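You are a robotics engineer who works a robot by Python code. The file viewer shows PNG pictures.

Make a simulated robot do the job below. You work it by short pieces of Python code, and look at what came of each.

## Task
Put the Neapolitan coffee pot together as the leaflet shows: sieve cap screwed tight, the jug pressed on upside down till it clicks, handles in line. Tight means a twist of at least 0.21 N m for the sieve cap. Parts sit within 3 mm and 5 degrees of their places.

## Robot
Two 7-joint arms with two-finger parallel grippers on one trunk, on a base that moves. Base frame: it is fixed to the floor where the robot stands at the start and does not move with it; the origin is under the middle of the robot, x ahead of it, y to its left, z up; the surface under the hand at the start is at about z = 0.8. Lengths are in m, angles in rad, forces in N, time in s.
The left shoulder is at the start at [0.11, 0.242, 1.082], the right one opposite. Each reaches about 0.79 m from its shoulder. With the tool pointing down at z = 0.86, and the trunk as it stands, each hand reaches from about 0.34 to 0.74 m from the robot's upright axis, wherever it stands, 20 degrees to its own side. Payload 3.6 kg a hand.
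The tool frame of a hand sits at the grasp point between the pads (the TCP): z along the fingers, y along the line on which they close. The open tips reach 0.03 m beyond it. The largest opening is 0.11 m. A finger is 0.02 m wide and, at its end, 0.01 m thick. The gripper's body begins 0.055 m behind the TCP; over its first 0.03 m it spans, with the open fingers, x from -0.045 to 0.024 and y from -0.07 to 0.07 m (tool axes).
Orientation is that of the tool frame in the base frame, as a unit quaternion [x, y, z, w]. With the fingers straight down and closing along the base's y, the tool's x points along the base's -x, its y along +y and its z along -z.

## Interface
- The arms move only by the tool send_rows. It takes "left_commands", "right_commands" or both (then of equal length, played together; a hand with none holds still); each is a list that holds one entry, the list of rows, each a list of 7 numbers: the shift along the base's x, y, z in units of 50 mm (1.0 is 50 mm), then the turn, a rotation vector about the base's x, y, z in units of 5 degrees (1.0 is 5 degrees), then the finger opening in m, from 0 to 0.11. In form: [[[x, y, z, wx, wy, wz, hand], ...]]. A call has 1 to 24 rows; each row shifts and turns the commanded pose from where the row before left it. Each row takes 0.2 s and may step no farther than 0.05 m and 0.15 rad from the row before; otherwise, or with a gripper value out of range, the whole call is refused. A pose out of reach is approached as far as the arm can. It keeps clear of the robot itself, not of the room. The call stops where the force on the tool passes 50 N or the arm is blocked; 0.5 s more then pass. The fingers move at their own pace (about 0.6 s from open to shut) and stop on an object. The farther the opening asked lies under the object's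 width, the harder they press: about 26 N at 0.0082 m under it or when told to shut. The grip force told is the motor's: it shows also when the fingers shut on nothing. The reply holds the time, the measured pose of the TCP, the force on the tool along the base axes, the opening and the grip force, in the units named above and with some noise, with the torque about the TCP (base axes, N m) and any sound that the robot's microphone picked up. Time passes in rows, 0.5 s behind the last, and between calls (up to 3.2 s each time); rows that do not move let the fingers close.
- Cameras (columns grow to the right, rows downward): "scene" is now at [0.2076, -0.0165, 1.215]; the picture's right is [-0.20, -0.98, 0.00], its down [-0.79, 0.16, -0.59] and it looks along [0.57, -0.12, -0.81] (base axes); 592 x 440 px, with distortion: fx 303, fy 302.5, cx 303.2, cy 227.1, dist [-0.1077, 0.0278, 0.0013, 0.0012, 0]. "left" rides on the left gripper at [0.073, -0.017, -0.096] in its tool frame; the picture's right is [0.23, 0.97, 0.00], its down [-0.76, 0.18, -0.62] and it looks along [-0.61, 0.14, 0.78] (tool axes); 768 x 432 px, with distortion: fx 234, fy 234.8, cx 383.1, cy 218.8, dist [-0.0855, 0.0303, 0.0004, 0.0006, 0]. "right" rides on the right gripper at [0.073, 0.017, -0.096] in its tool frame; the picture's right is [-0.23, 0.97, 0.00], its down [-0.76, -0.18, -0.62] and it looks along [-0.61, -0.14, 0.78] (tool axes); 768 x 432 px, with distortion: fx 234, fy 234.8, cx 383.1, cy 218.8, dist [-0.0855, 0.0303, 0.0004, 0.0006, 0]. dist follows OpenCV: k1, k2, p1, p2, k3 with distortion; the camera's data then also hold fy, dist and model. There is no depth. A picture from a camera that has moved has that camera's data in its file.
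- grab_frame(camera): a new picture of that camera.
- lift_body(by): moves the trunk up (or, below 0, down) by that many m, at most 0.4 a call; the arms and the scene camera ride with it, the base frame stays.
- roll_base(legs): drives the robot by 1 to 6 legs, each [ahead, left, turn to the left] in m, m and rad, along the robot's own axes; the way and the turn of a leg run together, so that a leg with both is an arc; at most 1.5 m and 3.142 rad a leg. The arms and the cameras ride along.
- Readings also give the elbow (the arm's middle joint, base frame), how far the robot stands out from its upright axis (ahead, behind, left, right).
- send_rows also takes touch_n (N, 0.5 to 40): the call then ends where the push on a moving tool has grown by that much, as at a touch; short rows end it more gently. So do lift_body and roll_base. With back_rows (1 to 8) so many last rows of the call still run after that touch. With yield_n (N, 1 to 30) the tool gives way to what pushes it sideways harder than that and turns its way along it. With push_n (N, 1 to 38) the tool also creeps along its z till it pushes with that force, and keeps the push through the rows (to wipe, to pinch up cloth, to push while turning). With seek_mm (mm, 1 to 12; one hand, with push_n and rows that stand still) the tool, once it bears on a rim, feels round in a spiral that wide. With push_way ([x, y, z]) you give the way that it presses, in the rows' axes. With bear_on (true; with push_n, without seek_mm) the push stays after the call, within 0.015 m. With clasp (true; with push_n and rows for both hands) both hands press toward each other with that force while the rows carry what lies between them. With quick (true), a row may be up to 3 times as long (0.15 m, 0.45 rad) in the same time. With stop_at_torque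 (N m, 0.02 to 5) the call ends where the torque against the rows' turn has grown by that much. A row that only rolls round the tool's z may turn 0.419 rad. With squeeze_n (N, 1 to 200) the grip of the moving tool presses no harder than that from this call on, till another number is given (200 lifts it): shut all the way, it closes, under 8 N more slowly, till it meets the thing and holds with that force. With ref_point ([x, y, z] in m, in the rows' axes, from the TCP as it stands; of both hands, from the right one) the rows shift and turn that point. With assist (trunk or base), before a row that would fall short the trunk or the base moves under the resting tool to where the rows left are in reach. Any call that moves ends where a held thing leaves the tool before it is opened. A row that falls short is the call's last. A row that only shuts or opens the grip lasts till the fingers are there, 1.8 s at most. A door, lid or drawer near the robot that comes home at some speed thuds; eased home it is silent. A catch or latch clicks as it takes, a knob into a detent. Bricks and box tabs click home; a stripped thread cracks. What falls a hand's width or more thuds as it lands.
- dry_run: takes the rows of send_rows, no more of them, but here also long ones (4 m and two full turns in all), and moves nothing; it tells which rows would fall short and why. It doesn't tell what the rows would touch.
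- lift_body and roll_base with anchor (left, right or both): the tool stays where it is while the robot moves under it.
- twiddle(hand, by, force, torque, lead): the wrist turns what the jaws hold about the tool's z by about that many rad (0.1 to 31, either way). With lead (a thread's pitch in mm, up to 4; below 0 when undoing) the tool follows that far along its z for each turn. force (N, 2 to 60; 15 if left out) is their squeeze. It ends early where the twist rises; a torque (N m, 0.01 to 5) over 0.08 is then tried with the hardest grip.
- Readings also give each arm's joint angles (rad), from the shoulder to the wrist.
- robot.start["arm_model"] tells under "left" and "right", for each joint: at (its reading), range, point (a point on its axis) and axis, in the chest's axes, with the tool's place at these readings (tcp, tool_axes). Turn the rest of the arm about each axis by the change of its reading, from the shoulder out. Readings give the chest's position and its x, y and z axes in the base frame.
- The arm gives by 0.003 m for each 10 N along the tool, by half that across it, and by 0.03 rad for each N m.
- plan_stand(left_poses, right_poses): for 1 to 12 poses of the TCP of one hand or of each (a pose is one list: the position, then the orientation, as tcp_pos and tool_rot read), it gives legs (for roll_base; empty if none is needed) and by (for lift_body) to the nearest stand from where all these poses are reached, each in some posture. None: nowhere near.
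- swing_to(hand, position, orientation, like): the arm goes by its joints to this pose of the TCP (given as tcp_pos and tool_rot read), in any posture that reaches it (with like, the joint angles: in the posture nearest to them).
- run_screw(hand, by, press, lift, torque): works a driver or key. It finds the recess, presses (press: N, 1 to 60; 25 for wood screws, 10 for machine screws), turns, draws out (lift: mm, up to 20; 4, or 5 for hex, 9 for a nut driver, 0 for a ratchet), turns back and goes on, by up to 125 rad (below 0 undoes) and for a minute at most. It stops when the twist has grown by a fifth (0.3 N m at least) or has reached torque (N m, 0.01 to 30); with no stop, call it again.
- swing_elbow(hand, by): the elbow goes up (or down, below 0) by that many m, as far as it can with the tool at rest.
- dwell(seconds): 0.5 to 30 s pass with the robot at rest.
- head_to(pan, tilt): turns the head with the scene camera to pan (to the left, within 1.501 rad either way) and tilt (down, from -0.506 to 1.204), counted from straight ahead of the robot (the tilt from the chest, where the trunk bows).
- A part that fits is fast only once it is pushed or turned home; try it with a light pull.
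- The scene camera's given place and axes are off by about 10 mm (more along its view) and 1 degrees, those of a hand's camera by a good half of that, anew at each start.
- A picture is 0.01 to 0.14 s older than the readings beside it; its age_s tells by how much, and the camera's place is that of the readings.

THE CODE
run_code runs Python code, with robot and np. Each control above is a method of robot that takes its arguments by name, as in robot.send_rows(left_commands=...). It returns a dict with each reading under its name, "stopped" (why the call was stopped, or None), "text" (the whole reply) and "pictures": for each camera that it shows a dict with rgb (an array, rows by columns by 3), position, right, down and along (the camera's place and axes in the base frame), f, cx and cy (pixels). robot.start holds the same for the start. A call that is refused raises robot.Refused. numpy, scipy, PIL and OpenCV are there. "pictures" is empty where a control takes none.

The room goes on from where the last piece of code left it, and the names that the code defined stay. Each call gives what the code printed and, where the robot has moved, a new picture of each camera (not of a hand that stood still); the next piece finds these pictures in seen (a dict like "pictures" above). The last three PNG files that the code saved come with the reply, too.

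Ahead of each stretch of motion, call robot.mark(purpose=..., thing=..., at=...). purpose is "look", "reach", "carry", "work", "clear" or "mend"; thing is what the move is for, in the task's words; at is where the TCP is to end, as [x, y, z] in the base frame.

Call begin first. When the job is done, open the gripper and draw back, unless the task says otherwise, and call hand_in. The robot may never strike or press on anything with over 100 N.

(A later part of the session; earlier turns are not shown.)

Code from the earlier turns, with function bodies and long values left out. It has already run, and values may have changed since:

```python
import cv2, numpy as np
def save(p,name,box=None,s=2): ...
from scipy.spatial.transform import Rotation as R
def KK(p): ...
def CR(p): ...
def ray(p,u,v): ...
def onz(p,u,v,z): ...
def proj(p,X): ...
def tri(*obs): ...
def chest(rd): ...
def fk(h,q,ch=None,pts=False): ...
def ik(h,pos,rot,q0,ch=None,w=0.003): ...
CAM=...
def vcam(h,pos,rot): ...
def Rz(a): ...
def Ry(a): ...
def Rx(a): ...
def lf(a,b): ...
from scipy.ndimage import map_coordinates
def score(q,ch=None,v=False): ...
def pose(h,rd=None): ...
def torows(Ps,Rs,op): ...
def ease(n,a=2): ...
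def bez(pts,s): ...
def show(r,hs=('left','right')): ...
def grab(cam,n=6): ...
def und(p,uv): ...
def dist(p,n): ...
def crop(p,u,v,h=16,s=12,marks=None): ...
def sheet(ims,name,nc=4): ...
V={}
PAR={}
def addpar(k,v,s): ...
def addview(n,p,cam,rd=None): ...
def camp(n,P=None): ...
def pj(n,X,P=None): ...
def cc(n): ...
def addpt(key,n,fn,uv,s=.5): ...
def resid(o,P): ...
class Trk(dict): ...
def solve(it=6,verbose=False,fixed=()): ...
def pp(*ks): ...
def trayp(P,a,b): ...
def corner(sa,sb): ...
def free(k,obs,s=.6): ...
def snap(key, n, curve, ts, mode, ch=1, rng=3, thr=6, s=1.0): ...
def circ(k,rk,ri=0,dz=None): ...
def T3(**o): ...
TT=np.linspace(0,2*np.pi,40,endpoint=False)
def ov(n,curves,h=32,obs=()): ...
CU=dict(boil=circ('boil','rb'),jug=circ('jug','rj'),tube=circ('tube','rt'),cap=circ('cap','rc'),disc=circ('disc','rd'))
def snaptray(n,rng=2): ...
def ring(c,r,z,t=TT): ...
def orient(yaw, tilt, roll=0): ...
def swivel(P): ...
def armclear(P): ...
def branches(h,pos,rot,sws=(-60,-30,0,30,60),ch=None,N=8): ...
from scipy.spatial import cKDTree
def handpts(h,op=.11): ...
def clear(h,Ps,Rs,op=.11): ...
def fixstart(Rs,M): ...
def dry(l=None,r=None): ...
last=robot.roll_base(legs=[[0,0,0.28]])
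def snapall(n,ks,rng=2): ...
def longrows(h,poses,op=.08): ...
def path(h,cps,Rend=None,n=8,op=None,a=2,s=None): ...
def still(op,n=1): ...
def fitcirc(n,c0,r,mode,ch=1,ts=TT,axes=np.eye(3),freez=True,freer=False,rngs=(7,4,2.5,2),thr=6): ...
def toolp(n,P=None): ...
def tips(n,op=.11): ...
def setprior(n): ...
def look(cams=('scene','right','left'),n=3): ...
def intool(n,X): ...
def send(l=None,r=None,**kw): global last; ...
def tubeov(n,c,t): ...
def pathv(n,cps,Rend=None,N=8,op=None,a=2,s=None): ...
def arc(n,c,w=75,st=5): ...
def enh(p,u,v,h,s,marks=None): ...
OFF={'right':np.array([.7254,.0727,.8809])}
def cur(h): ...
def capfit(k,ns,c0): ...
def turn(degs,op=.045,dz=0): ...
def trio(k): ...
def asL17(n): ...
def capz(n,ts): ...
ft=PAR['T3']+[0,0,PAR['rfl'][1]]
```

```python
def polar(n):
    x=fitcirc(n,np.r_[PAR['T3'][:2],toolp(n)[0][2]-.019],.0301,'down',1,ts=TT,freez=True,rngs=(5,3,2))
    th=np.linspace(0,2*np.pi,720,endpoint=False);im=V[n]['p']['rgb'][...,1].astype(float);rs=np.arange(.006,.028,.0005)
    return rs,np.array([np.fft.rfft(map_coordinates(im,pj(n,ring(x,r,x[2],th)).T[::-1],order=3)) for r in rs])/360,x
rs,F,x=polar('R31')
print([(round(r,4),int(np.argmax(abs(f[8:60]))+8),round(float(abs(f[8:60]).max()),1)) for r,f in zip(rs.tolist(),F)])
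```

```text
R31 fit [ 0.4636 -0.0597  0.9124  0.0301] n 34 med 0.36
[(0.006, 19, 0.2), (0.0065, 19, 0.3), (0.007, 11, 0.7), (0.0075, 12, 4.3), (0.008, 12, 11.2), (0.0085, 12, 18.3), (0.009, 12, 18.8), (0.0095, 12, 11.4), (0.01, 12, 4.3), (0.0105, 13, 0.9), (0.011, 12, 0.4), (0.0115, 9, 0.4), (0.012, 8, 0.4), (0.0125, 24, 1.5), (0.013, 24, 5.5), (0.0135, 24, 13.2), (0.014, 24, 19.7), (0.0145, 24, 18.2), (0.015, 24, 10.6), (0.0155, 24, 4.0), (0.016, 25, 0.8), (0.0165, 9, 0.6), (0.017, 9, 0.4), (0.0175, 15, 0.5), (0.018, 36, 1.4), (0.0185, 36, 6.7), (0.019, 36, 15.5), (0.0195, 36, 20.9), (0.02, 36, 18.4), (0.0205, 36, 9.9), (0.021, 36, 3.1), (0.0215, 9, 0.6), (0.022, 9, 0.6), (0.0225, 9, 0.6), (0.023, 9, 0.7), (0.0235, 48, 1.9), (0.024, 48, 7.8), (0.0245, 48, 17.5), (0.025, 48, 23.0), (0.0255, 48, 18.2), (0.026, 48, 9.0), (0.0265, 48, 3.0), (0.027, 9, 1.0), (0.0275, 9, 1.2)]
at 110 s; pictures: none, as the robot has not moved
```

```python
import io,contextlib
for n in['R%d'%k for k in range(18,33)]:
    with contextlib.redirect_stdout(io.StringIO()): rs,F,x=polar(n)
    a=-np.degrees(np.angle(F[4:8,12].sum()))/12%30;a4=-np.degrees(np.angle(F[36:41,48].sum()))/48%7.5
    M=toolp(n)[1];y=np.degrees(np.arctan2(M[1,0],M[0,0]));rd=V[n]['rd']
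    print(n,'hand %.1f cap %.1f rel %.1f %.2f'%(y,a,(a-y)%30,(a4-y)%7.5),intool(n,x[:3]),rd.get('right_opening'),rd.get('right_torque'))
```

```text
R18 hand -154.9 cap 25.9 rel 0.8 4.45 [-0.0006 -0.0002  0.0185] 0.0608 [-0.01, -0.04, 0.03]
R19 hand -154.9 cap 25.8 rel 0.7 4.40 [-0.0006 -0.0001  0.0184] 0.0608 [0.03, 0.01, 0.02]
R20 hand 25.2 cap 26.0 rel 0.8 4.44 [-0.0005 -0.0001  0.0184] 0.0608 [-0.04, -0.02, 0.05]
R21 hand -130.7 cap 20.0 rel 0.8 4.43 [-0.0006 -0.0001  0.0184] 0.0608 [0.04, 0.07, 0.04]
R22 hand -160.7 cap 20.6 rel 1.4 5.10 [-0.002   0.0004  0.0191] 0.0728 [0.02, 0.03, 0.01]
R23 hand -105.8 cap 17.0 rel 2.8 6.50 [-0.0013 -0.0002  0.017 ] 0.0601 [-0.01, 0.01, 0.02]
R24 hand -160.9 cap 17.1 rel 28.0 1.94 [-0.0008 -0.0001  0.0174] 0.0614 [0.0, 0.02, -0.05]
R25 hand -101.5 cap 16.5 rel 28.0 1.89 [-0.0002 -0.0002  0.0171] 0.0617 [-0.02, 0.03, -0.02]
R26 hand -105.5 cap 12.5 rel 28.0 1.86 [-0.0004 -0.0002  0.0173] 0.0609 [0.01, 0.08, 0.28]
R27 hand -107.8 cap 10.3 rel 28.1 1.92 [-0.0005 -0.0003  0.0176] 0.0609 [0.01, 0.09, 0.27]
R28 hand -112.9 cap 5.2 rel 28.1 1.92 [-0.0004 -0.0003  0.0175] 0.0609 [0.04, 0.02, 0.2]
R29 hand -121.1 cap 27.1 rel 28.2 2.05 [ 0.0001 -0.0003  0.0166] 0.0606 [-0.05, 0.1, 0.02]
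R30 hand -25.3 cap 26.9 rel 22.2 3.61 [-0.0012  0.0004  0.0209] 0.0726 [-0.01, -0.03, -0.07]
R31 hand -37.3 cap 14.9 rel 22.2 3.37 [-0.0004 -0.0003  0.0216] 0.0601 [0.01, 0.01, 0.03]
R32 hand -133.6 cap 6.1 rel 19.8 0.95 [-0.0009 -0.0001  0.0223] 0.0604 [0.03, 0.01, -0.05]
at 110 s; pictures: none, as the robot has not moved
```

```python
rows=still(.045)+turn([.7]*6,.045);print(robot.dry_run(right_commands=[rows])['text'])
send(r=rows,squeeze_n=200,stop_at_torque=.38)
print(last['left_force'],last['left_torque'],last['left_opening'],last['left_gripper_force']);look(('right','left'))
def capstate(n):
    with contextlib.redirect_stdout(io.StringIO()): rs,F,x=polar(n)
    a=-np.degrees(np.angle(F[4:8,12].sum()))/12%30;M=toolp(n)[1];y=np.degrees(np.arctan2(M[1,0],M[0,0]))
    print(n,'hand %.1f cap %.1f rel %.1f'%(y,a,(a-y)%30),intool(n,x[:3]))
capstate('R33')
```

```text
every row is in reach
t 112.9 stopped None
right [ 0.4646 -0.0603  0.933 ] x [-0.7366 -0.6764 -0.0007] z [-0.0007  0.0019 -1.    ] F [1.9, 0.0, -0.1] T [-0.04, -0.03, 0.27] op 0.0605 25.3 q [1.503, 0.778, -1.04, 2.196, -2.597, 2.532, 3.023] elb [0.4522, -0.3283, 1.0208]
right joints allow a turn about the tool's z of [0.175, -6.283]
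   fk [ 0.4628 -0.0598  0.9344] read-cum [0.725  0.0717 0.8833]
[-1.0, -0.4, 2.9] [0.0, -0.03, -0.28] 0.0664 26.3
['R33', 'L33']
R33 hand -137.4 cap 2.3 rel 19.8 [-0.0007 -0.0001  0.0221]
at 113 s; pictures: scene, right
```

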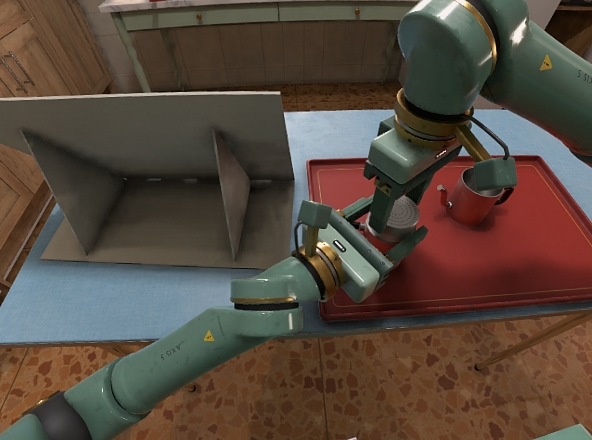

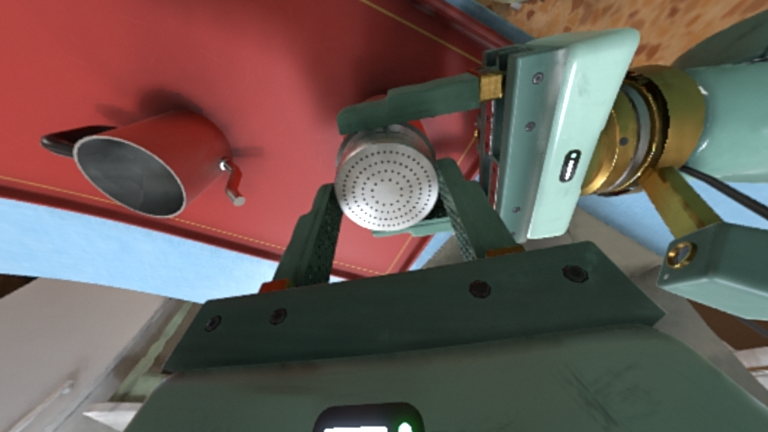

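```python
rows=turn([.5]*4,.045);d=robot.dry_run(right_commands=[rows])['text'];print(d)
if 'every row' in d:
    send(r=rows,stop_at_torque=.18)
    print(last['left_force'],last['left_torque'],last['left_opening']);look(('right','left'));capstate('R34')
```

```text
every row is in reach
t 113.9 stopped None
right [ 0.4648 -0.0602  0.933 ] x [-0.7576 -0.6528 -0.    ] z [ 0.  0. -1.] F [0.9, 0.1, -0.6] T [-0.02, 0.0, 0.29] op 0.0605 25.3 q [1.484, 0.77, -1.018, 2.194, -2.635, 2.571, 3.023] elb [0.4524, -0.3293, 1.0132]
right joints allow a turn about the tool's z of [0.175, -6.283]
   fk [ 0.4631 -0.06    0.9341] read-cum [0.7252 0.0718 0.8833]
[-0.6, -0.2, 3.4] [0.0, -0.05, -0.33] 0.0664
['R34', 'L34']
R34 hand -139.2 cap 0.6 rel 19.8 [-0.0006 -0.0002  0.0221]
at 114 s; pictures: scene
```

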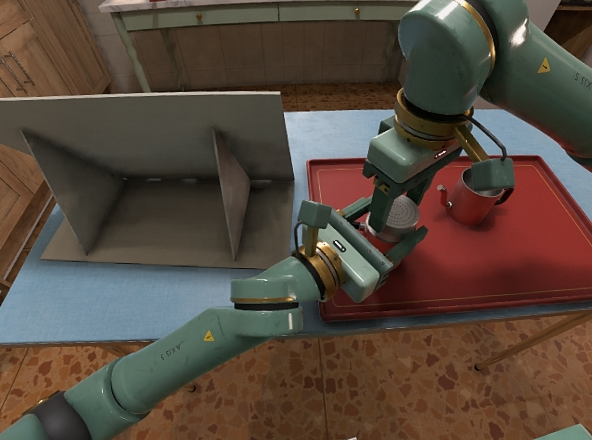

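```python
rows=turn([.7]*5,.045);d=robot.dry_run(right_commands=[rows])['text'];print(d)
if 'every row' in d:
    send(r=rows,stop_at_torque=.15)
    print(last['left_force'],last['left_torque'],last['left_opening']);look();capstate('R35')
    sheet([crop(V['L%d'%k]['p'],372,210,60,6) for k in(31,32,33,35)],'a.png',2)
```

```text
every row is in reach
t 115.1 stopped None
right [ 0.4644 -0.0604  0.933 ] x [-0.7939 -0.6081 -0.0019] z [ 0.0019  0.0006 -1.    ] F [2.4, 0.6, 0.6] T [0.01, -0.01, 0.38] op 0.0605 24.9 q [1.45, 0.756, -0.977, 2.197, -2.709, 2.644, 3.021] elb [0.4518, -0.325, 1.0052]
right joints allow a turn about the tool's z of [0.0, -6.283]
   fk [ 0.4627 -0.0604  0.9342] read-cum [0.7248 0.0716 0.8833]
[-2.3, -0.1, 3.2] [0.05, -0.09, -0.39] 0.0664
['S35', 'R35', 'L35']
R35 hand -142.5 cap 27.3 rel 19.8 [-0.0008 -0.0002  0.0222]
at 115 s; pictures: scene, right, a.png
```

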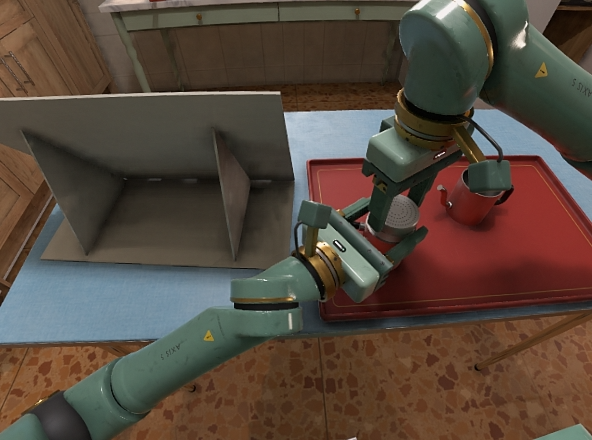

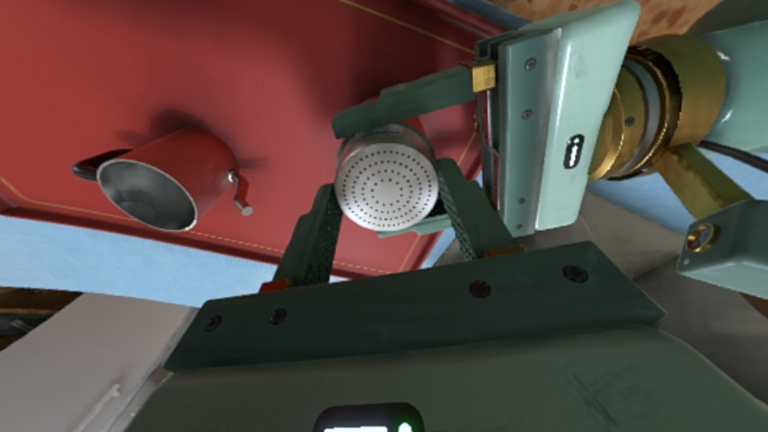

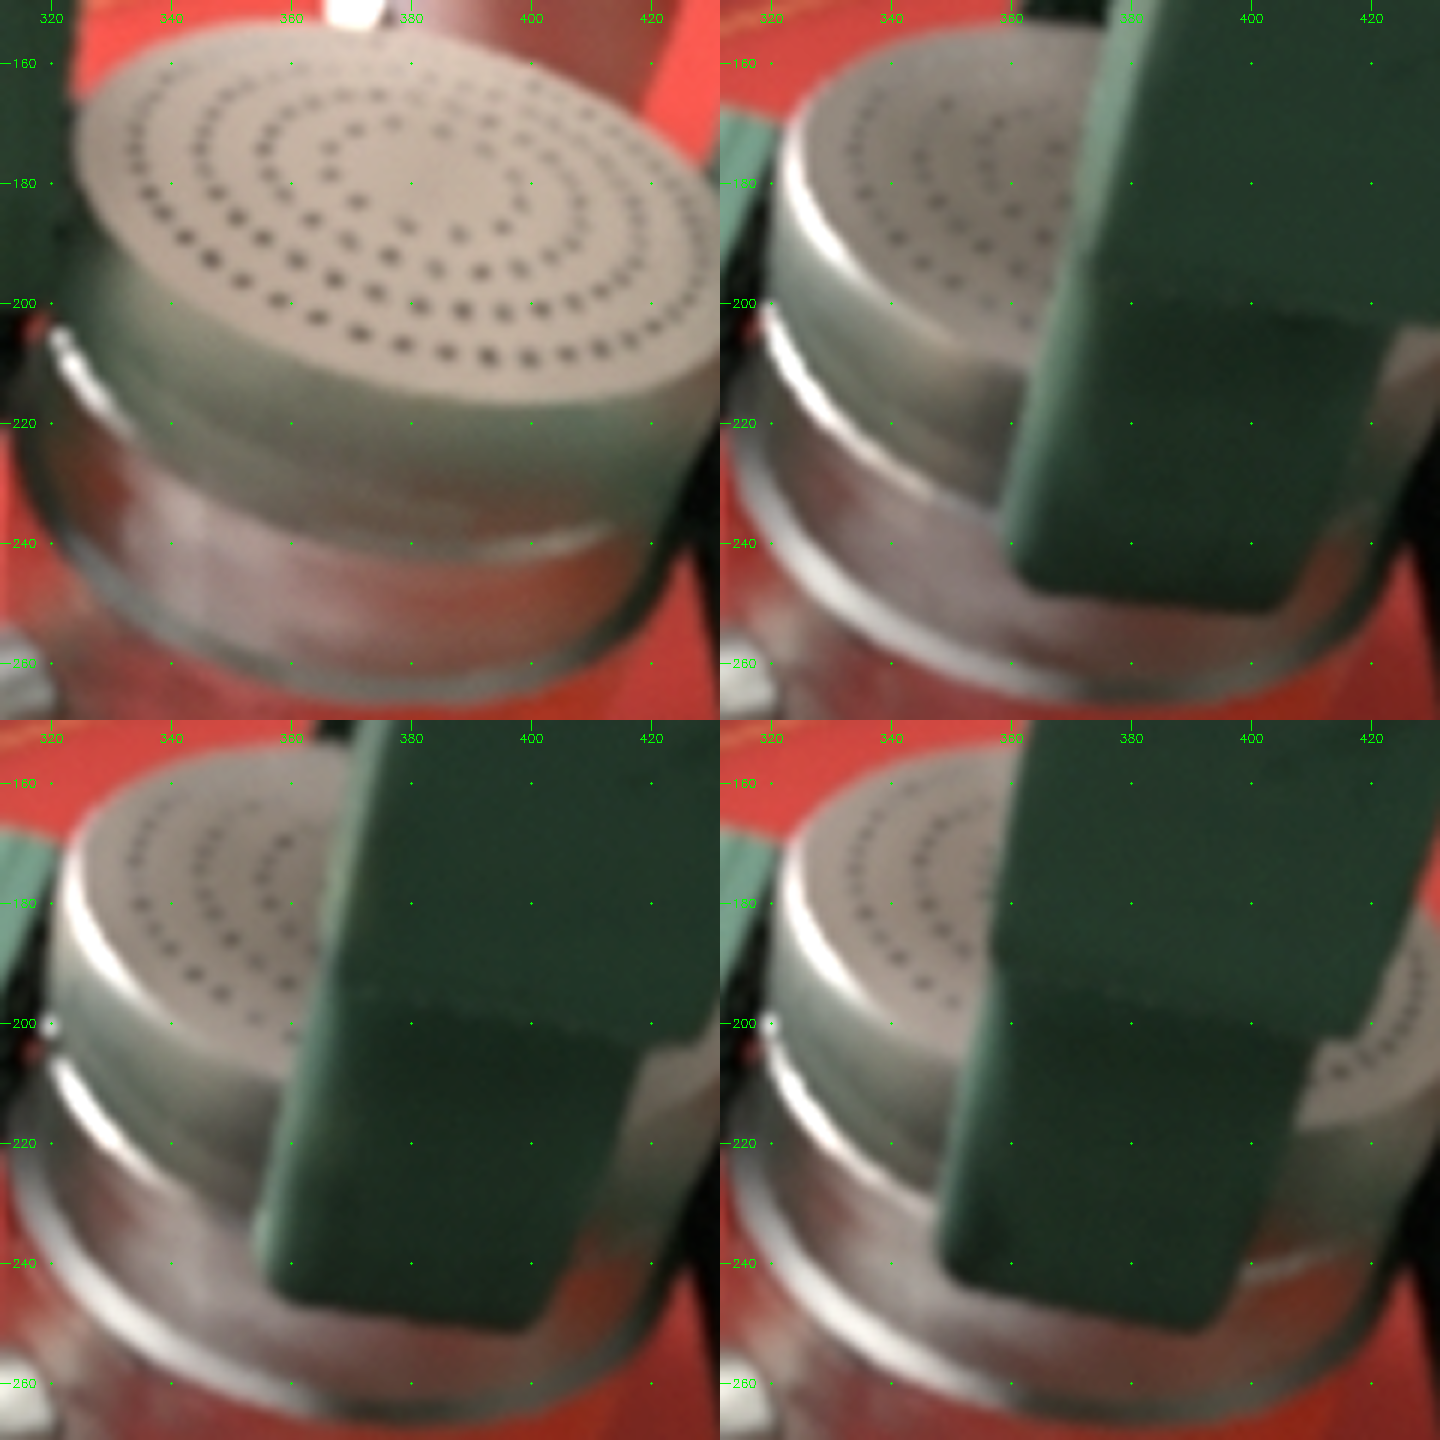

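```python
OFF['right']=np.array([.7248,.072,.8836]);OFF['left']=np.array([.3758,.0807,.9258])
J=PAR['jug'].copy();print(J)
print('spout',T3(R35=(247,210),R30=(0,0)) if 0 else T3(R35=(247,210),R18=(277,226),R9=(514,37),L4=(379,4),L30=(370.5,149),S1=(339,172.5)))
sp=T3(R35=(247,210),R18=(277,226),R9=(514,37),L30=(370.5,149),S1=(339,172.5))[0]-J;azs=np.degrees(np.arctan2(sp[1],sp[0]));print(azs)
Gj=orient(azs,0,180);gj=J+[0,0,.004]
def interp(poses,n):
    out=[]
    for (a,A_),(b,B_) in zip(poses,poses[1:]):
        e=R.from_matrix(B_@A_.T).as_rotvec()
        for t in np.arange(1,n+1)/n: out.append((np.array(a)*(1-t)+np.array(b)*t,R.from_rotvec(e*t).as_matrix()@A_))
    return out
def q(**a): return robot.dry_run(**{k+'_commands':[v] for k,v in a.items()})['text'][:170]
for H,yaw,tilt in[([.46,-.16,1.03],115,90),([.46,-.16,1.04],115,110),([.47,-.15,1.03],125,100)]:
    H=np.array(H);Hr=orient(yaw,tilt,180);u=Hr[:,2]
    print(H,yaw,tilt,'R',q(right=longrows('right',[([.465,-.06,.98],orient(-120,0)),(gj+[0,0,.06],Gj),(gj,Gj),(gj+[0,0,.05],Gj),(H-.042*u,Hr)])))
    for roll in(0,-35,-180):
        Hl=orient(yaw-180,180-tilt,roll);Fl=orient(-101,0,roll)
        print('   L',roll,q(left=longrows('left',[([.42,-.01,.90],pose('left')[1]),([.42,-.03,.98],orient(-55,85,roll/2)),(H+.10*u,Hl),(H+.033*u,Hl),(H+.09*u,Hl),([.44,-.07,1.02],orient(-70,35,roll+15)),([.4645,-.061,.995],Fl),([.4645,-.061,.953],Fl)])))
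```

```text
[ 0.5634 -0.22    0.8805]
spout (array([ 0.5501, -0.15  ,  0.8724]), [0.0012, 0.0013, 0.0005, 0.0006, 0.0012, 0.0005])
100.7149825250131
[ 0.46 -0.16  1.03] 115 90 R every row is in reach
   L 0 left hand would fall short: row 6, 7, 8 (row 6: the arm would meet the other arm; short by 0.01 m and 0.471 rad; no clear posture reaches the last pose from here; it does
   L -35 left hand would fall short: row 4, 6, 7, 8 (row 4: the arm would meet the other arm; short by 0.007 m and 0.0 rad; no clear posture reaches the last pose from here; it do
   L -180 left hand would fall short: row 4, 6, 7, 8 (row 4: the arm would meet the robot's body; short by 0.011 m and 0.0 rad; no clear posture reaches the last pose from here; it
[ 0.46 -0.16  1.04] 115 110 R every row is in reach
   L 0 left hand would fall short: row 3, 4, 5, 6, 7, 8 (row 3: the arm would meet the other arm; short by 0.027 m and 0.07 rad; no clear posture reaches the last pose from here
   L -35 left hand would fall short: row 4, 5, 6, 7, 8 (row 4: the arm would meet the other arm; short by 0.063 m and 0.017 rad; no clear posture reaches the last pose from here; 
   L -180 left hand would fall short: row 3, 4, 5, 6, 7, 8 (row 3: the arm would meet the other arm; short by 0.058 m and 0.873 rad; no clear posture reaches the last pose from her
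[ 0.47 -0.15  1.03] 125 100 R every row is in reach
   L 0 left hand would fall short: row 4, 6, 7, 8 (row 4: the arm would meet the other arm; short by 0.023 m and 0.0 rad; no clear posture reaches the last pose from here; it do
   L -35 left hand would fall short: row 4, 6, 7, 8 (row 4: the arm would meet the other arm; short by 0.028 m and 0.0 rad; no clear posture reaches the last pose from here; it do
   L -180 left hand would fall short: row 4, 6, 7, 8 (row 4: the arm would meet the robot's body; short by 0.027 m and 0.0 rad; no clear posture reaches the last pose from here; it
at 115 s; pictures: scene
```

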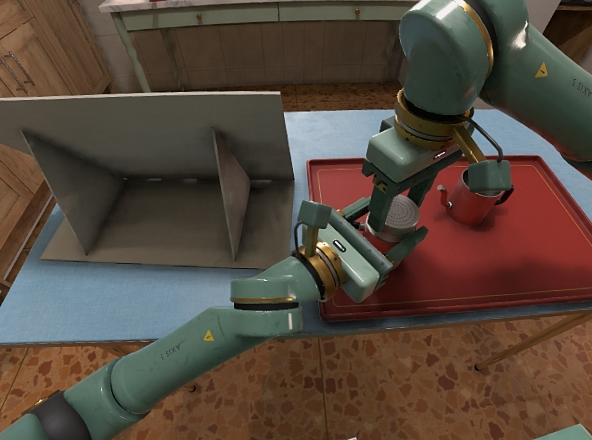

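```python
robot.mark(purpose='clear',thing='sieve cap',at=[.47,-.07,.97])
send(r=still(.08))
robot.mark(purpose='reach',thing='jug',at=[float(x) for x in gj])
p=cur('right')[0]
rr=pathv(cur('right'),[p+[0,0,.065],[.50,-.12,.99],np.r_[J[:2],.99],np.r_[J[:2],.925]],Gj,13,[.08]*4+[.094]*9)
print(np.array(path.Ps).round(3));d=q(right=rr);print(d)
if 'every row' in d:
    send(l=still(.045,3)+still(.094,10),r=rr);look()
    for it in range(3):
        for n in('S36','R36','L36'): snaptray(n)
        snap('jug','R36',CU['jug'],TT,'ridge',1,3);solve(2)
    solve(1,['R36']);pp('jug','rj');print(intool('R36',PAR['jug']))
```

```text
t 115.7 stopped None
right [ 0.4648 -0.0594  0.9335] x [-0.8026 -0.5965  0.0013] z [-0.0025  0.0013 -1.    ] F [-0.6, 0.0, -0.6] T [-0.02, 0.0, 0.0] op 0.08 0.1 q [1.447, 0.754, -0.972, 2.197, -2.719, 2.655, 3.026] elb [0.4484, -0.3247, 1.0052]
left_mean force [-1.35, -0.08, 2.65]
right_mean force [1.21, -0.11, -0.65]
right joints allow a turn about the tool's z of [0.0, -6.283]
   fk [ 0.4625 -0.0605  0.9346] read-cum [0.7252 0.0726 0.8838]
[[ 0.464 -0.06   0.933]
 [ 0.465 -0.06   0.941]
 [ 0.466 -0.063  0.954]
 [ 0.471 -0.071  0.968]
 [ 0.479 -0.084  0.977]
 [ 0.49  -0.102  0.983]
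 [ 0.502 -0.122  0.985]
 [ 0.516 -0.144  0.984]
 [ 0.529 -0.166  0.979]
 [ 0.542 -0.186  0.972]
 [ 0.553 -0.203  0.961]
 [ 0.561 -0.215  0.946]
 [ 0.563 -0.219  0.933]
 [ 0.563 -0.22   0.925]]
every row is in reach
t 118.8 stopped None
left [ 0.457  -0.0519  0.8911] x [ 0.0193 -0.0226  0.9996] z [ 0.6667 -0.7447 -0.0297] F [-0.1, 1.1, -0.2] T [-0.02, -0.02, -0.01] op 0.0941 0.0 q [0.731, 0.14, -1.166, 1.946, 0.19, -0.546, -2.559] elb [0.1837, 0.3217, 0.8076]
right [ 0.5645 -0.2202  0.9233] x [ 0.1886 -0.982  -0.0072] z [-0.0021  0.0069 -1.    ] F [1.2, 0.2, -0.5] T [-0.02, 0.0, 0.01] op 0.0944 0.1 q [1.667, 1.23, -1.276, 1.92, -2.306, 2.136, 1.607] elb [0.377, -0.4407, 1.0683]
left joints allow a turn about the tool's z of [3.142, -1.571]
right joints allow a turn about the tool's z of [1.745, -4.712]
   fk [ 0.4556 -0.052   0.8921] read-cum [0.3754 0.0808 0.9253]
   fk [ 0.5623 -0.2207  0.9247] read-cum [0.7259 0.0718 0.8819]
['S36', 'R36', 'L36']
{(('s', 0), 'R36'): 0.23, (('s', 1), 'R36'): 0.23, ('jug', 'R36'): 0.94}
jug [ 0.5636 -0.2201  0.8803] +- [0.0003 0.0004 0.0004]
rj [0.033 0.032 0.034] +- [0.0001 0.01   0.01  ]
[-0.0006 -0.0003  0.0436]
at 119 s; pictures: scene, right, left
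```

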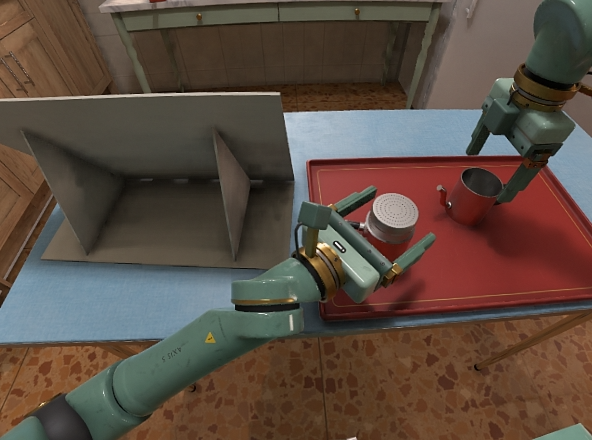

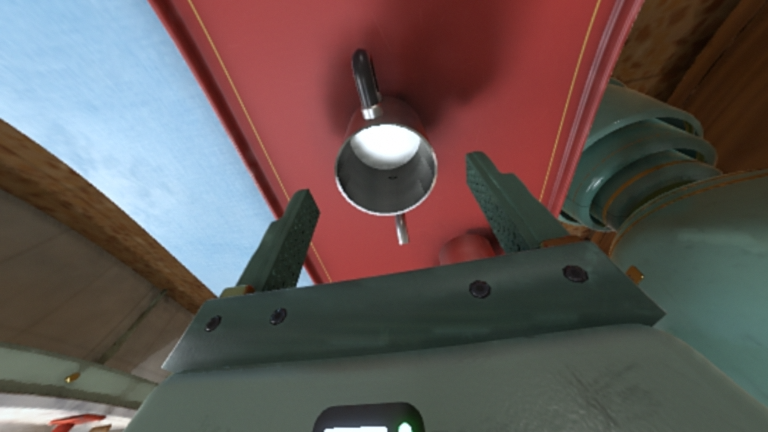

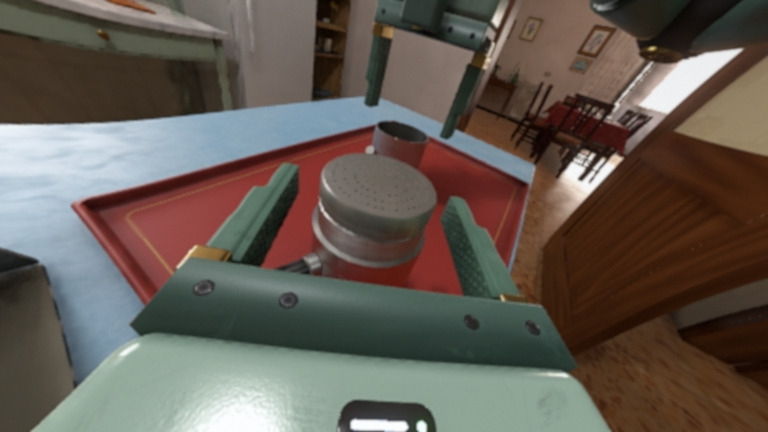

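```python
def q(**a): return robot.dry_run(**{k+'_commands':[v] for k,v in a.items()})['text'][:200]
for H,yaw,tilt in[([.48,-.16,1.02],115,90),([.49,-.15,1.03],120,105),([.50,-.14,1.02],130,90)]:
    H=np.array(H);Hr=orient(yaw,tilt,180);u=Hr[:,2]
    RR=[(gj,Gj),(gj+[0,0,.05],Gj),(H-.042*u,Hr),(H-.042*u,Hr),(H-.09*u,Hr),(H-.13*u,Hr),(H-.13*u,Hr),(H-.13*u,Hr)]
    for roll in(0,-30,-180):
        Hl=orient(yaw-180,180-tilt,roll);Fl=orient(-101,0,roll)
        LL=[([.42,-.01,.90],pose('left')[1]),([.42,-.03,.98],orient(-55,85,roll/2)),(H+.10*u,Hl),(H+.033*u,Hl),(H+.033*u,Hl),([.46,-.08,1.02],orient(-70,35,roll+15)),([.4645,-.061,.995],Fl),([.4645,-.061,.953],Fl)]
        print(H,yaw,tilt,roll,q(left=longrows('left',LL),right=longrows('right',RR)))
branches('left',np.array([.4645,-.061,.97]),orient(-101,0,0),(-15,0,20),N=6)
print('handle',onz(cc('R36'),360,56,.8625)-PAR['jug'],onz(cc('R36'),404,242,.8724)-PAR['jug'])
```

```text
[ 0.48 -0.16  1.02] 115 90 0 every row is in reach
[ 0.48 -0.16  1.02] 115 90 -30 every row is in reach
[ 0.48 -0.16  1.02] 115 90 -180 every row is in reach
[ 0.49 -0.15  1.03] 120 105 0 every row is in reach
[ 0.49 -0.15  1.03] 120 105 -30 every row is in reach
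[ 0.49 -0.15  1.03] 120 105 -180 every row is in reach
[ 0.5  -0.14  1.02] 130 90 0 right hand would fall short: row 6, 7, 8 (row 6: joint 6 at its end (1 is at the shoulder); short by 0.01 m and 0.0 rad; the last pose is in reach with the trunk moved by -0.05 m; with assist the robo
[ 0.5  -0.14  1.02] 130 90 -30 right hand would fall short: row 6, 7, 8 (row 6: joint 6 at its end (1 is at the shoulder); short by 0.01 m and 0.0 rad; the last pose is in reach with the trunk moved by -0.05 m; with assist the robo
[ 0.5  -0.14  1.02] 130 90 -180 right hand would fall short: row 6, 7, 8 (row 6: joint 6 at its end (1 is at the shoulder); short by 0.011 m and 0.0 rad; the last pose is in reach with the trunk moved by -0.05 m; with assist the rob
  sw 0 [ 1.96 -0.39 -1.45  1.1   2.36 -2.09 -2.97] OK  elb [0.34 0.2  1.12] clear 0.104
  sw 0 [ 1.96 -0.39 -1.45  1.1  -2.2   2.09 -1.25] OK  elb [0.34 0.2  1.12] clear 0.104
  sw 20 [ 2.15 -0.39 -1.68  1.1   2.51 -1.82  3.14] lim elb [0.33 0.2  1.17] clear 0.123
  sw 20 [ 2.15 -0.39 -1.68  1.1  -1.77  1.82 -1.15] OK  elb [0.33 0.2  1.17] clear 0.123
handle [ 0.0117 -0.0664 -0.0178] [-0.0135  0.0703 -0.0079]
at 119 s; pictures: scene
```

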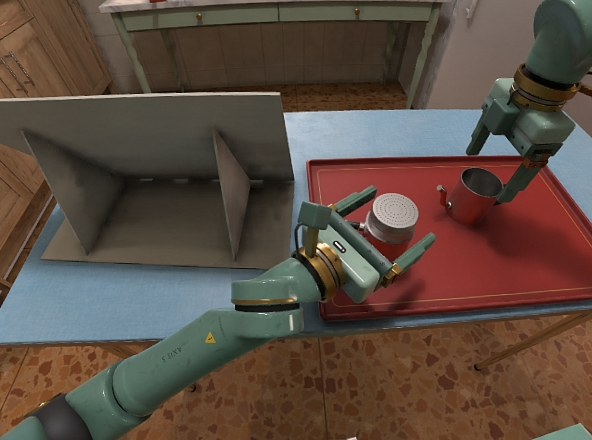

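```python
H=np.array([.49,-.15,1.03]);yaw,tilt=120,105;Hr=orient(yaw,tilt,180);u=Hr[:,2];roll=-180
RR=[(gj,Gj),(gj+[0,0,.05],Gj),(H-.042*u,Hr),(H-.042*u,Hr),(H-.09*u,Hr),(H-.13*u,Hr),(H-.13*u,Hr),(H-.13*u,Hr)]
Hl=orient(yaw-180,180-tilt,roll);Fl=orient(-101,0,roll);ok=True
for dx,dy in[(-.005,-.005),(-.012,-.012),(-.025,-.025)]:
    LL=[([.42,-.01,.90],pose('left')[1]),([.42,-.03,.98],orient(-55,85,roll/2)),(H+.10*u,Hl),(H+.033*u,Hl),(H+.033*u,Hl),([.46,-.08,1.02],orient(-70,35,roll+15)),([.4645+dx,-.061+dy,.995],Fl),([.4645+dx,-.061+dy,.94],Fl)]
    d=q(left=longrows('left',LL),right=longrows('right',RR));print(dx,d)
branches('left',np.array([.4645,-.061,.955]),Fl,(-30,-20,-10,10,30,45),N=5)
```

```text
-0.005 every row is in reach
-0.012 every row is in reach
-0.025 left hand would fall short: row 7, 8 (row 7: joint 2 at its end (1 is at the shoulder); short by 0.003 m and 0.052 rad; no clear posture reaches the last pose from here; it does with the base -0.071 m
  sw 10 [ 2.03 -0.39 -1.58  1.12  2.4  -1.91  0.08] OK  elb [0.34 0.2  1.14] clear 0.103
  sw 10 [ 2.03 -0.39 -1.58  1.12 -1.98  1.91  1.98] OK  elb [0.34 0.2  1.14] clear 0.103
at 119 s; pictures: scene
```

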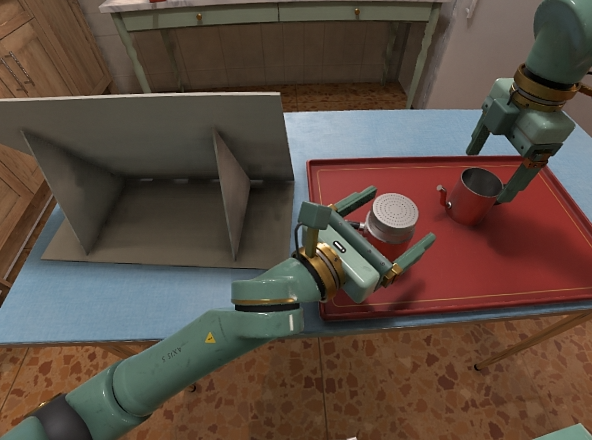

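```python
gj=PAR['jug']+[0,0,.004]
rr=pathv('R36',[gj],None,6,.088)+still(.088)
p=cur('left')[0]
rl=pathv(cur('left'),[p+[-.004,.004,.045],[.43,-.05,.975]],None,7,.094)
send(l=rl,r=rr);send(r=still(.05));look(('right',))
x=fitcirc('R37',PAR['jug'],.033,'ridge',1,freez=True,rngs=(5,3,2));print(intool('R37',x[:3]))
def handpts(h,op=.11):
    P=[]
    for s in(-1,1):
        for z in np.linspace(-.055,.03,9):
            for x in(-.01,.01):
                for y in(0,.01 if z>.008 else .016): P.append([x,s*(op/2+y),z])
    for z in(-.055,-.085,-.105):
        for x in(-.024,0,.024):
            for y in np.linspace(-.07,.07,8):P.append([x,y,z])
        for y in(-.02,.02):P.append([-.045,y,z])
    c,Mc=CAM[h]
    for d in np.array(np.meshgrid([-.012,.012],[-.012,.012],[0,-.025])).reshape(3,-1).T:P.append(c+Mc@d)
    for t in TT[::4]: P.append([.052*np.cos(t),.052*np.sin(t),-.19])
    return np.array(P)
POT=cKDTree(np.vstack([ring(PAR['T3'],.034,z) for z in np.arange(.81,.915,.005)]+[ring(PAR['T3'],r,.913) for r in(0,.01,.02,.03)]))
def clearpot(h,Ps,Rs,op=.11,extra=None):
    Hh=handpts(h,op) if extra is None else extra;return np.array([POT.query(p+Hh@r.T)[0].min() for p,r in zip(Ps,Rs)]).round(3)
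H=np.array([.485,-.16,1.03]);yaw,tilt=122,105;Hr=orient(yaw,tilt,180);u=Hr[:,2];Hl=orient(yaw-180,180-tilt,-180)
s=ease(24,3);s1=ease(24,1)
p,M=cur('right');Pr=[bez([p,p+[0,0,.11],[.54,-.215,1.015],H-.042*u],t) for t in s];Rr_=fixstart([orient(azs+(yaw-azs)*t,tilt*t,180) for t in np.r_[0,0,0,ease(21,3)]],M)
p,M=cur('left');Pl=[bez([p,[.40,-.055,1.03],[.40,-.06,1.06],H+.10*u],t) for t in s1];Rl=fixstart([orient(-48+(yaw-180+48)*t,88+(180-tilt-88)*t,-180*t) for t in s1],M)
print(clear('left',Pl,Rl,.094),clearpot('left',Pl,Rl,.094))
rr=torows(Pr,Rr_,.05);rl=torows(Pl,Rl,.094);dry(l=rl,r=rr)
```

```text
t 120.6 stopped None
left [ 0.4286 -0.0518  0.977 ] x [ 0.0192 -0.0195  0.9996] z [ 0.6644 -0.7469 -0.0273] F [0.4, 0.4, -0.7] T [-0.01, 0.02, 0.01] op 0.0941 0.1 q [0.812, 0.087, -1.124, 2.183, 0.356, -0.92, -2.445] elb [0.207, 0.3113, 0.8245]
right [ 0.5645 -0.2196  0.8846] x [ 0.1886 -0.982  -0.0059] z [-0.0034  0.0054 -1.    ] F [-0.4, -0.4, 0.7] T [-0.03, -0.03, -0.02] op 0.0881 0.2 q [1.564, 1.232, -1.274, 1.925, -2.302, 2.016, 1.672] elb [0.3736, -0.4399, 1.0548]
left joints allow a turn about the tool's z of [3.142, -1.047]
right joints allow a turn about the tool's z of [1.396, -4.712]
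   fk [ 0.4278 -0.0506  0.9767] read-cum [0.3744 0.0789 0.9278]
   fk [ 0.5635 -0.2201  0.885 ] read-cum [0.7257 0.0716 0.8828]
t 121.2 stopped None
right [ 0.5645 -0.2198  0.8841] x [ 0.1886 -0.982  -0.0059] z [-0.0034  0.0054 -1.    ] F [0.2, -0.4, -0.8] T [0.01, -0.05, -0.04] op 0.0675 25.6 q [1.562, 1.232, -1.274, 1.925, -2.3, 2.016, 1.67] elb [0.3779, -0.4406, 1.0535]
left_mean force [-0.06, 0.22, 0.1]
right_mean force [-0.1, 0.24, 0.08]
right joints allow a turn about the tool's z of [1.396, -4.712]
   fk [ 0.5629 -0.22    0.884 ] read-cum [0.7257 0.0714 0.8823]
['R37']
R37 fit [ 0.5636 -0.2198  0.8799  0.033 ] n 36 med 0.21
[-0.0008  0.      0.0035]
[0.07  0.07  0.072 0.071 0.064 0.058 0.053 0.051 0.05  0.05  0.048 0.049 0.052 0.058 0.065 0.072 0.08  0.082 0.074 0.066 0.059 0.053 0.049 0.047 0.047] [0.051 0.051 0.05  0.049 0.048 0.048 0.049 0.05  0.051 0.053 0.057 0.062 0.064 0.068 0.073 0.079 0.086 0.094 0.102 0.109 0.117 0.121 0.12  0.12  0.12 ]
max step 0.007786582275693017 0.13683911107831356
max step 0.013369294595385045 0.10361274113260571
every row is in reach
at 121 s; pictures: scene, right, left
```

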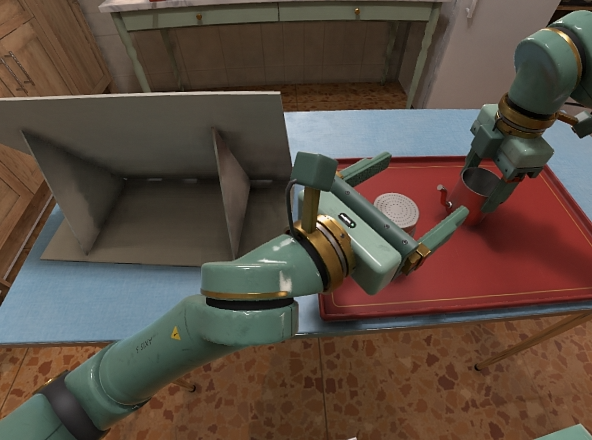

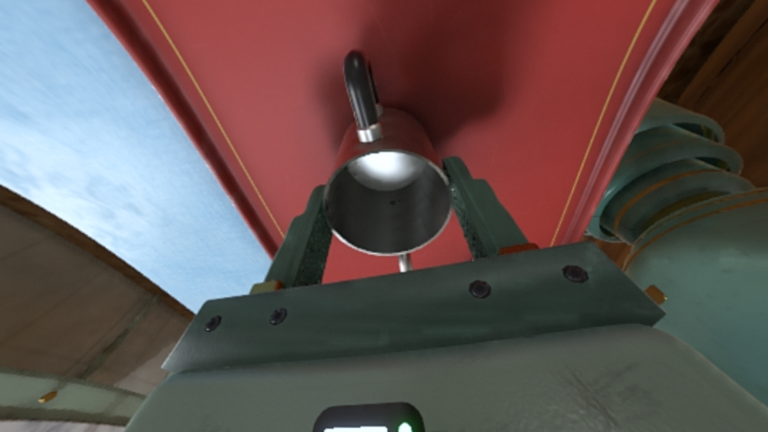

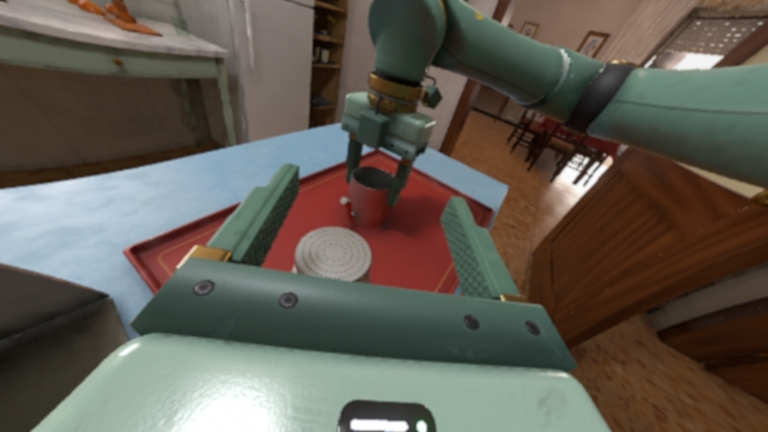

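```python
# jug points in its own frame: origin rim centre, z toward its bottom, x toward the handle
JP=np.vstack([ring([0,0],.034,z,TT[::2]) for z in np.linspace(0,.0755,6)]+[[[.072,0,z] for z in(.015,.04,.062)],[[-.078,0,.005],[-.06,0,.04],[-.05,0,.06]]])
print([round(float(cKDTree(pr+(JP+[0,0,.004])@rr_.T).query(pl+handpts('left',.094)@rl_.T)[0].min()),3) for pr,rr_,pl,rl_ in zip(Pr,Rr_,Pl,Rl)])
c1=clearpot('right',Pr,Rr_,extra=JP+[0,0,.004]);zmin=[round(float((pr+(JP+[0,0,.004])@r.T)[:,2].min()),3) for pr,r in zip(Pr,Rr_)];print(c1,zmin)
m=min(cKDTree(pr+(JP+[0,0,.004])@rr_.T).query(pl+handpts('left',.094)@rl_.T)[0].min() for pr,rr_,pl,rl_ in zip(Pr,Rr_,Pl,Rl))
if m>.025 and c1.min()>.03:
    robot.mark(purpose='carry',thing='jug',at=[float(x) for x in Pr[-1]])
    send(l=rl,r=rr);look()
```

```text
[0.149, 0.147, 0.144, 0.139, 0.133, 0.128, 0.126, 0.124, 0.123, 0.125, 0.122, 0.118, 0.112, 0.105, 0.098, 0.092, 0.086, 0.081, 0.073, 0.063, 0.056, 0.05, 0.044, 0.038, 0.036]
[0.083 0.083 0.083 0.083 0.082 0.083 0.088 0.087 0.084 0.082 0.077 0.076 0.078 0.082 0.085 0.084 0.079 0.076 0.076 0.067 0.062 0.06  0.061 0.063 0.063] [0.806, 0.81, 0.817, 0.828, 0.84, 0.851, 0.861, 0.869, 0.877, 0.881, 0.885, 0.89, 0.894, 0.899, 0.905, 0.911, 0.917, 0.923, 0.93, 0.938, 0.945, 0.948, 0.951, 0.953, 0.955]
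t 127.0 stopped None
left [ 0.4329 -0.079   1.0571] x [-0.136   0.2229 -0.9653] z [ 0.5114 -0.8187 -0.2611] F [0.4, -0.1, 0.4] T [0.0, 0.04, 0.01] op 0.0941 0.1 q [1.018, -0.211, -0.88, 2.094, 1.021, -1.527, 0.634] elb [0.2734, 0.2402, 0.8752]
right [ 0.508  -0.1954  1.0191] x [-0.1354  0.2152 -0.9671] z [-0.5082  0.8229  0.2542] F [0.8, 0.8, -2.2] T [-0.07, -0.03, 0.02] op 0.0678 25.4 q [1.133, 1.316, -1.065, 1.557, -0.611, 2.056, 0.73] elb [0.3404, -0.4604, 1.0232]
left joints allow a turn about the tool's z of [6.283, -0.698]
right joints allow a turn about the tool's z of [2.443, -4.189]
   fk [ 0.4325 -0.0791  1.0573] read-cum [0.3749 0.0798 0.927 ]
   fk [ 0.5068 -0.1954  1.0193] read-cum [0.7263 0.071  0.8836]
['S38', 'R38', 'L38']
at 127 s; pictures: scene, right, left
```

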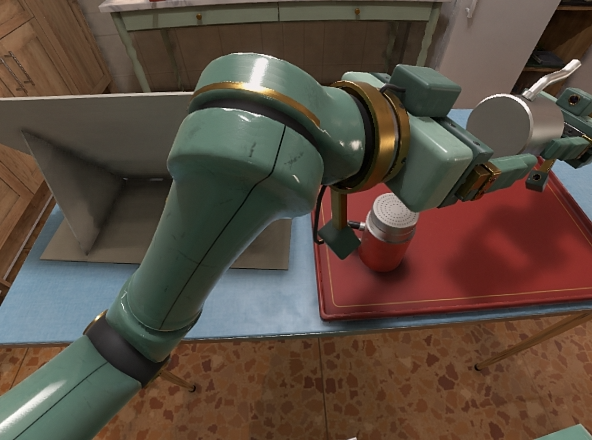

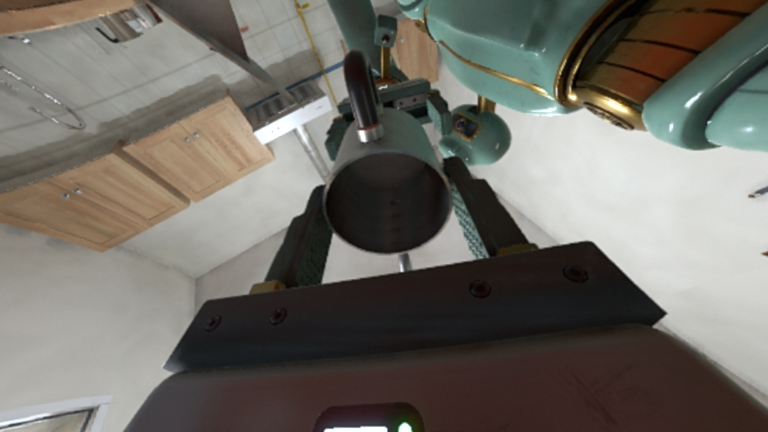

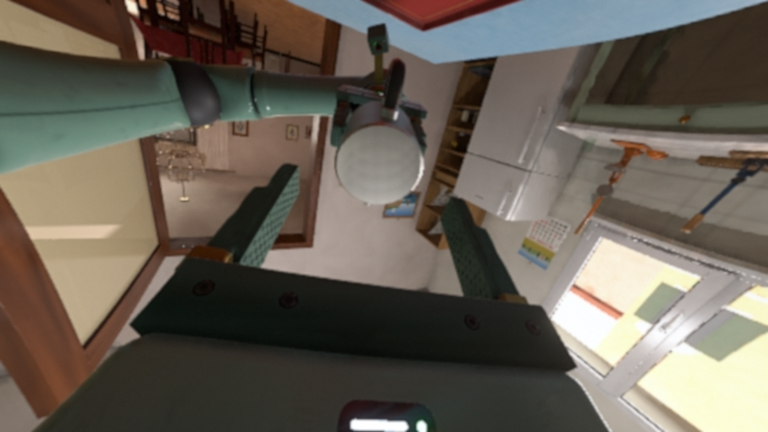

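```python
pR,MR=toolp('R38');pL,ML=toolp('L38')
b0=pR+MR@[-.0008,0,.0035+.0752];print('pred',intool('L38',b0),ML.T@MR)
ax=ML@np.diag([1,-1,-1.])
x=fitcirc('L38',b0,.0338,'down',1,axes=ax,freez=True,rngs=(5,3,2));jb=intool('L38',x[:3]);print(jb)
save(crop(V['L38']['p'],380,135,85,5,fitcirc.U),'a.png',s=1)
```

```text
pred [0.0012 0.0011 0.0649] [[ 1.     -0.0023  0.0067]
 [-0.0023 -1.      0.0066]
 [ 0.0066 -0.0066 -1.    ]]
L38 fit [ 0.4727 -0.1353  1.0417  0.0338] n 39 med 0.33
[-0.0022  0.0037  0.0708]
at 127 s; pictures: a.png
```

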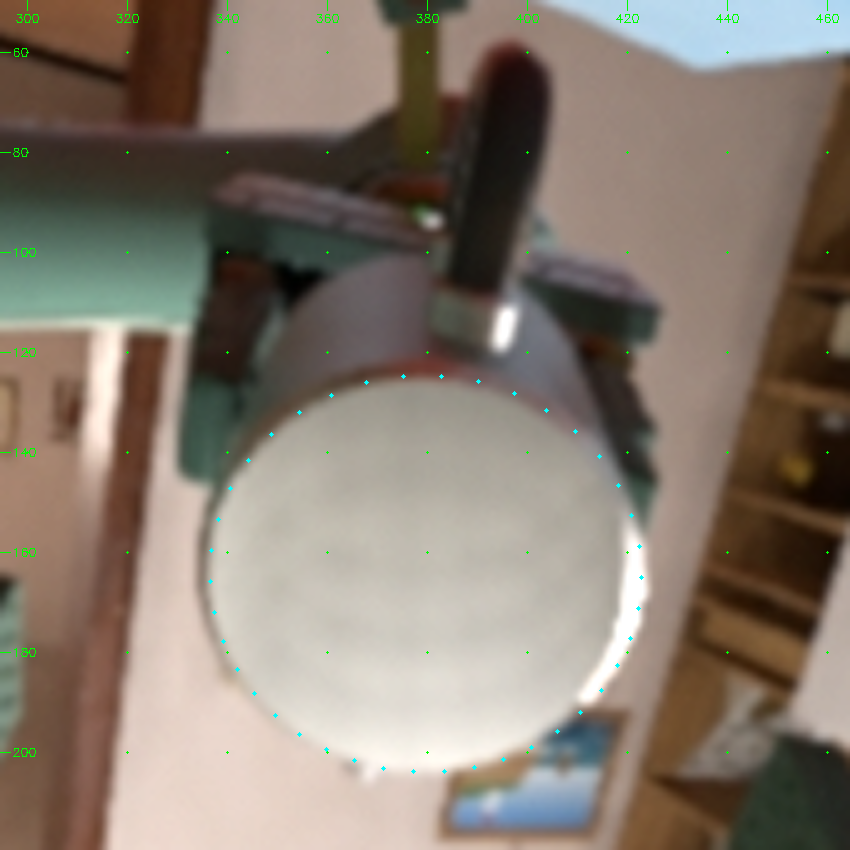

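```python
x=fitcirc('L38',b0,.0327,'down',1,axes=ax,freez=False,freer=True,rngs=(5,3,2));jb=intool('L38',x[:3]);print(jb);rbot=x[3]
tgt=pL+ML@[jb[0],jb[1]-.0003,jb[2]+.008]
robot.mark(purpose='reach',thing='jug',at=[float(v) for v in tgt])
send(l=pathv('L38',[tgt],None,7,.088)+still(.088));look(('right','left'))
pL,ML=toolp('L39');ax=ML@np.diag([1,-1,-1.])
x=fitcirc('L39',pL+ML@[0,0,-.008],rbot,'down',1,axes=ax,freez=True,rngs=(7,5,3,2));print(intool('L39',x[:3]))
save(crop(V['L39']['p'],380,190,100,4,fitcirc.U),'a.png',s=1)
```

```text
L38 fit [ 0.4687 -0.1301  1.0404  0.0326] n 39 med 0.34
[0.0007 0.0031 0.0649]
t 129.0 stopped None
left [ 0.4727 -0.1362  1.0383] x [-0.136   0.2229 -0.9653] z [ 0.5114 -0.8187 -0.2611] F [0.0, 0.6, 0.2] T [-0.02, -0.04, 0.01] op 0.0876 0.0 q [1.189, -0.229, -1.049, 1.817, 0.892, -1.194, 0.639] elb [0.3028, 0.242, 0.9149]
left joints allow a turn about the tool's z of [6.283, -0.873]
   fk [ 0.4725 -0.137   1.0395] read-cum [0.3751 0.0806 0.9278]
['R39', 'L39']
L39 fit [ 0.47   -0.132   1.0409  0.0326] n 33 med 0.20
[-0.0005 -0.0003 -0.006 ]
at 129 s; pictures: scene, left, a.png
```

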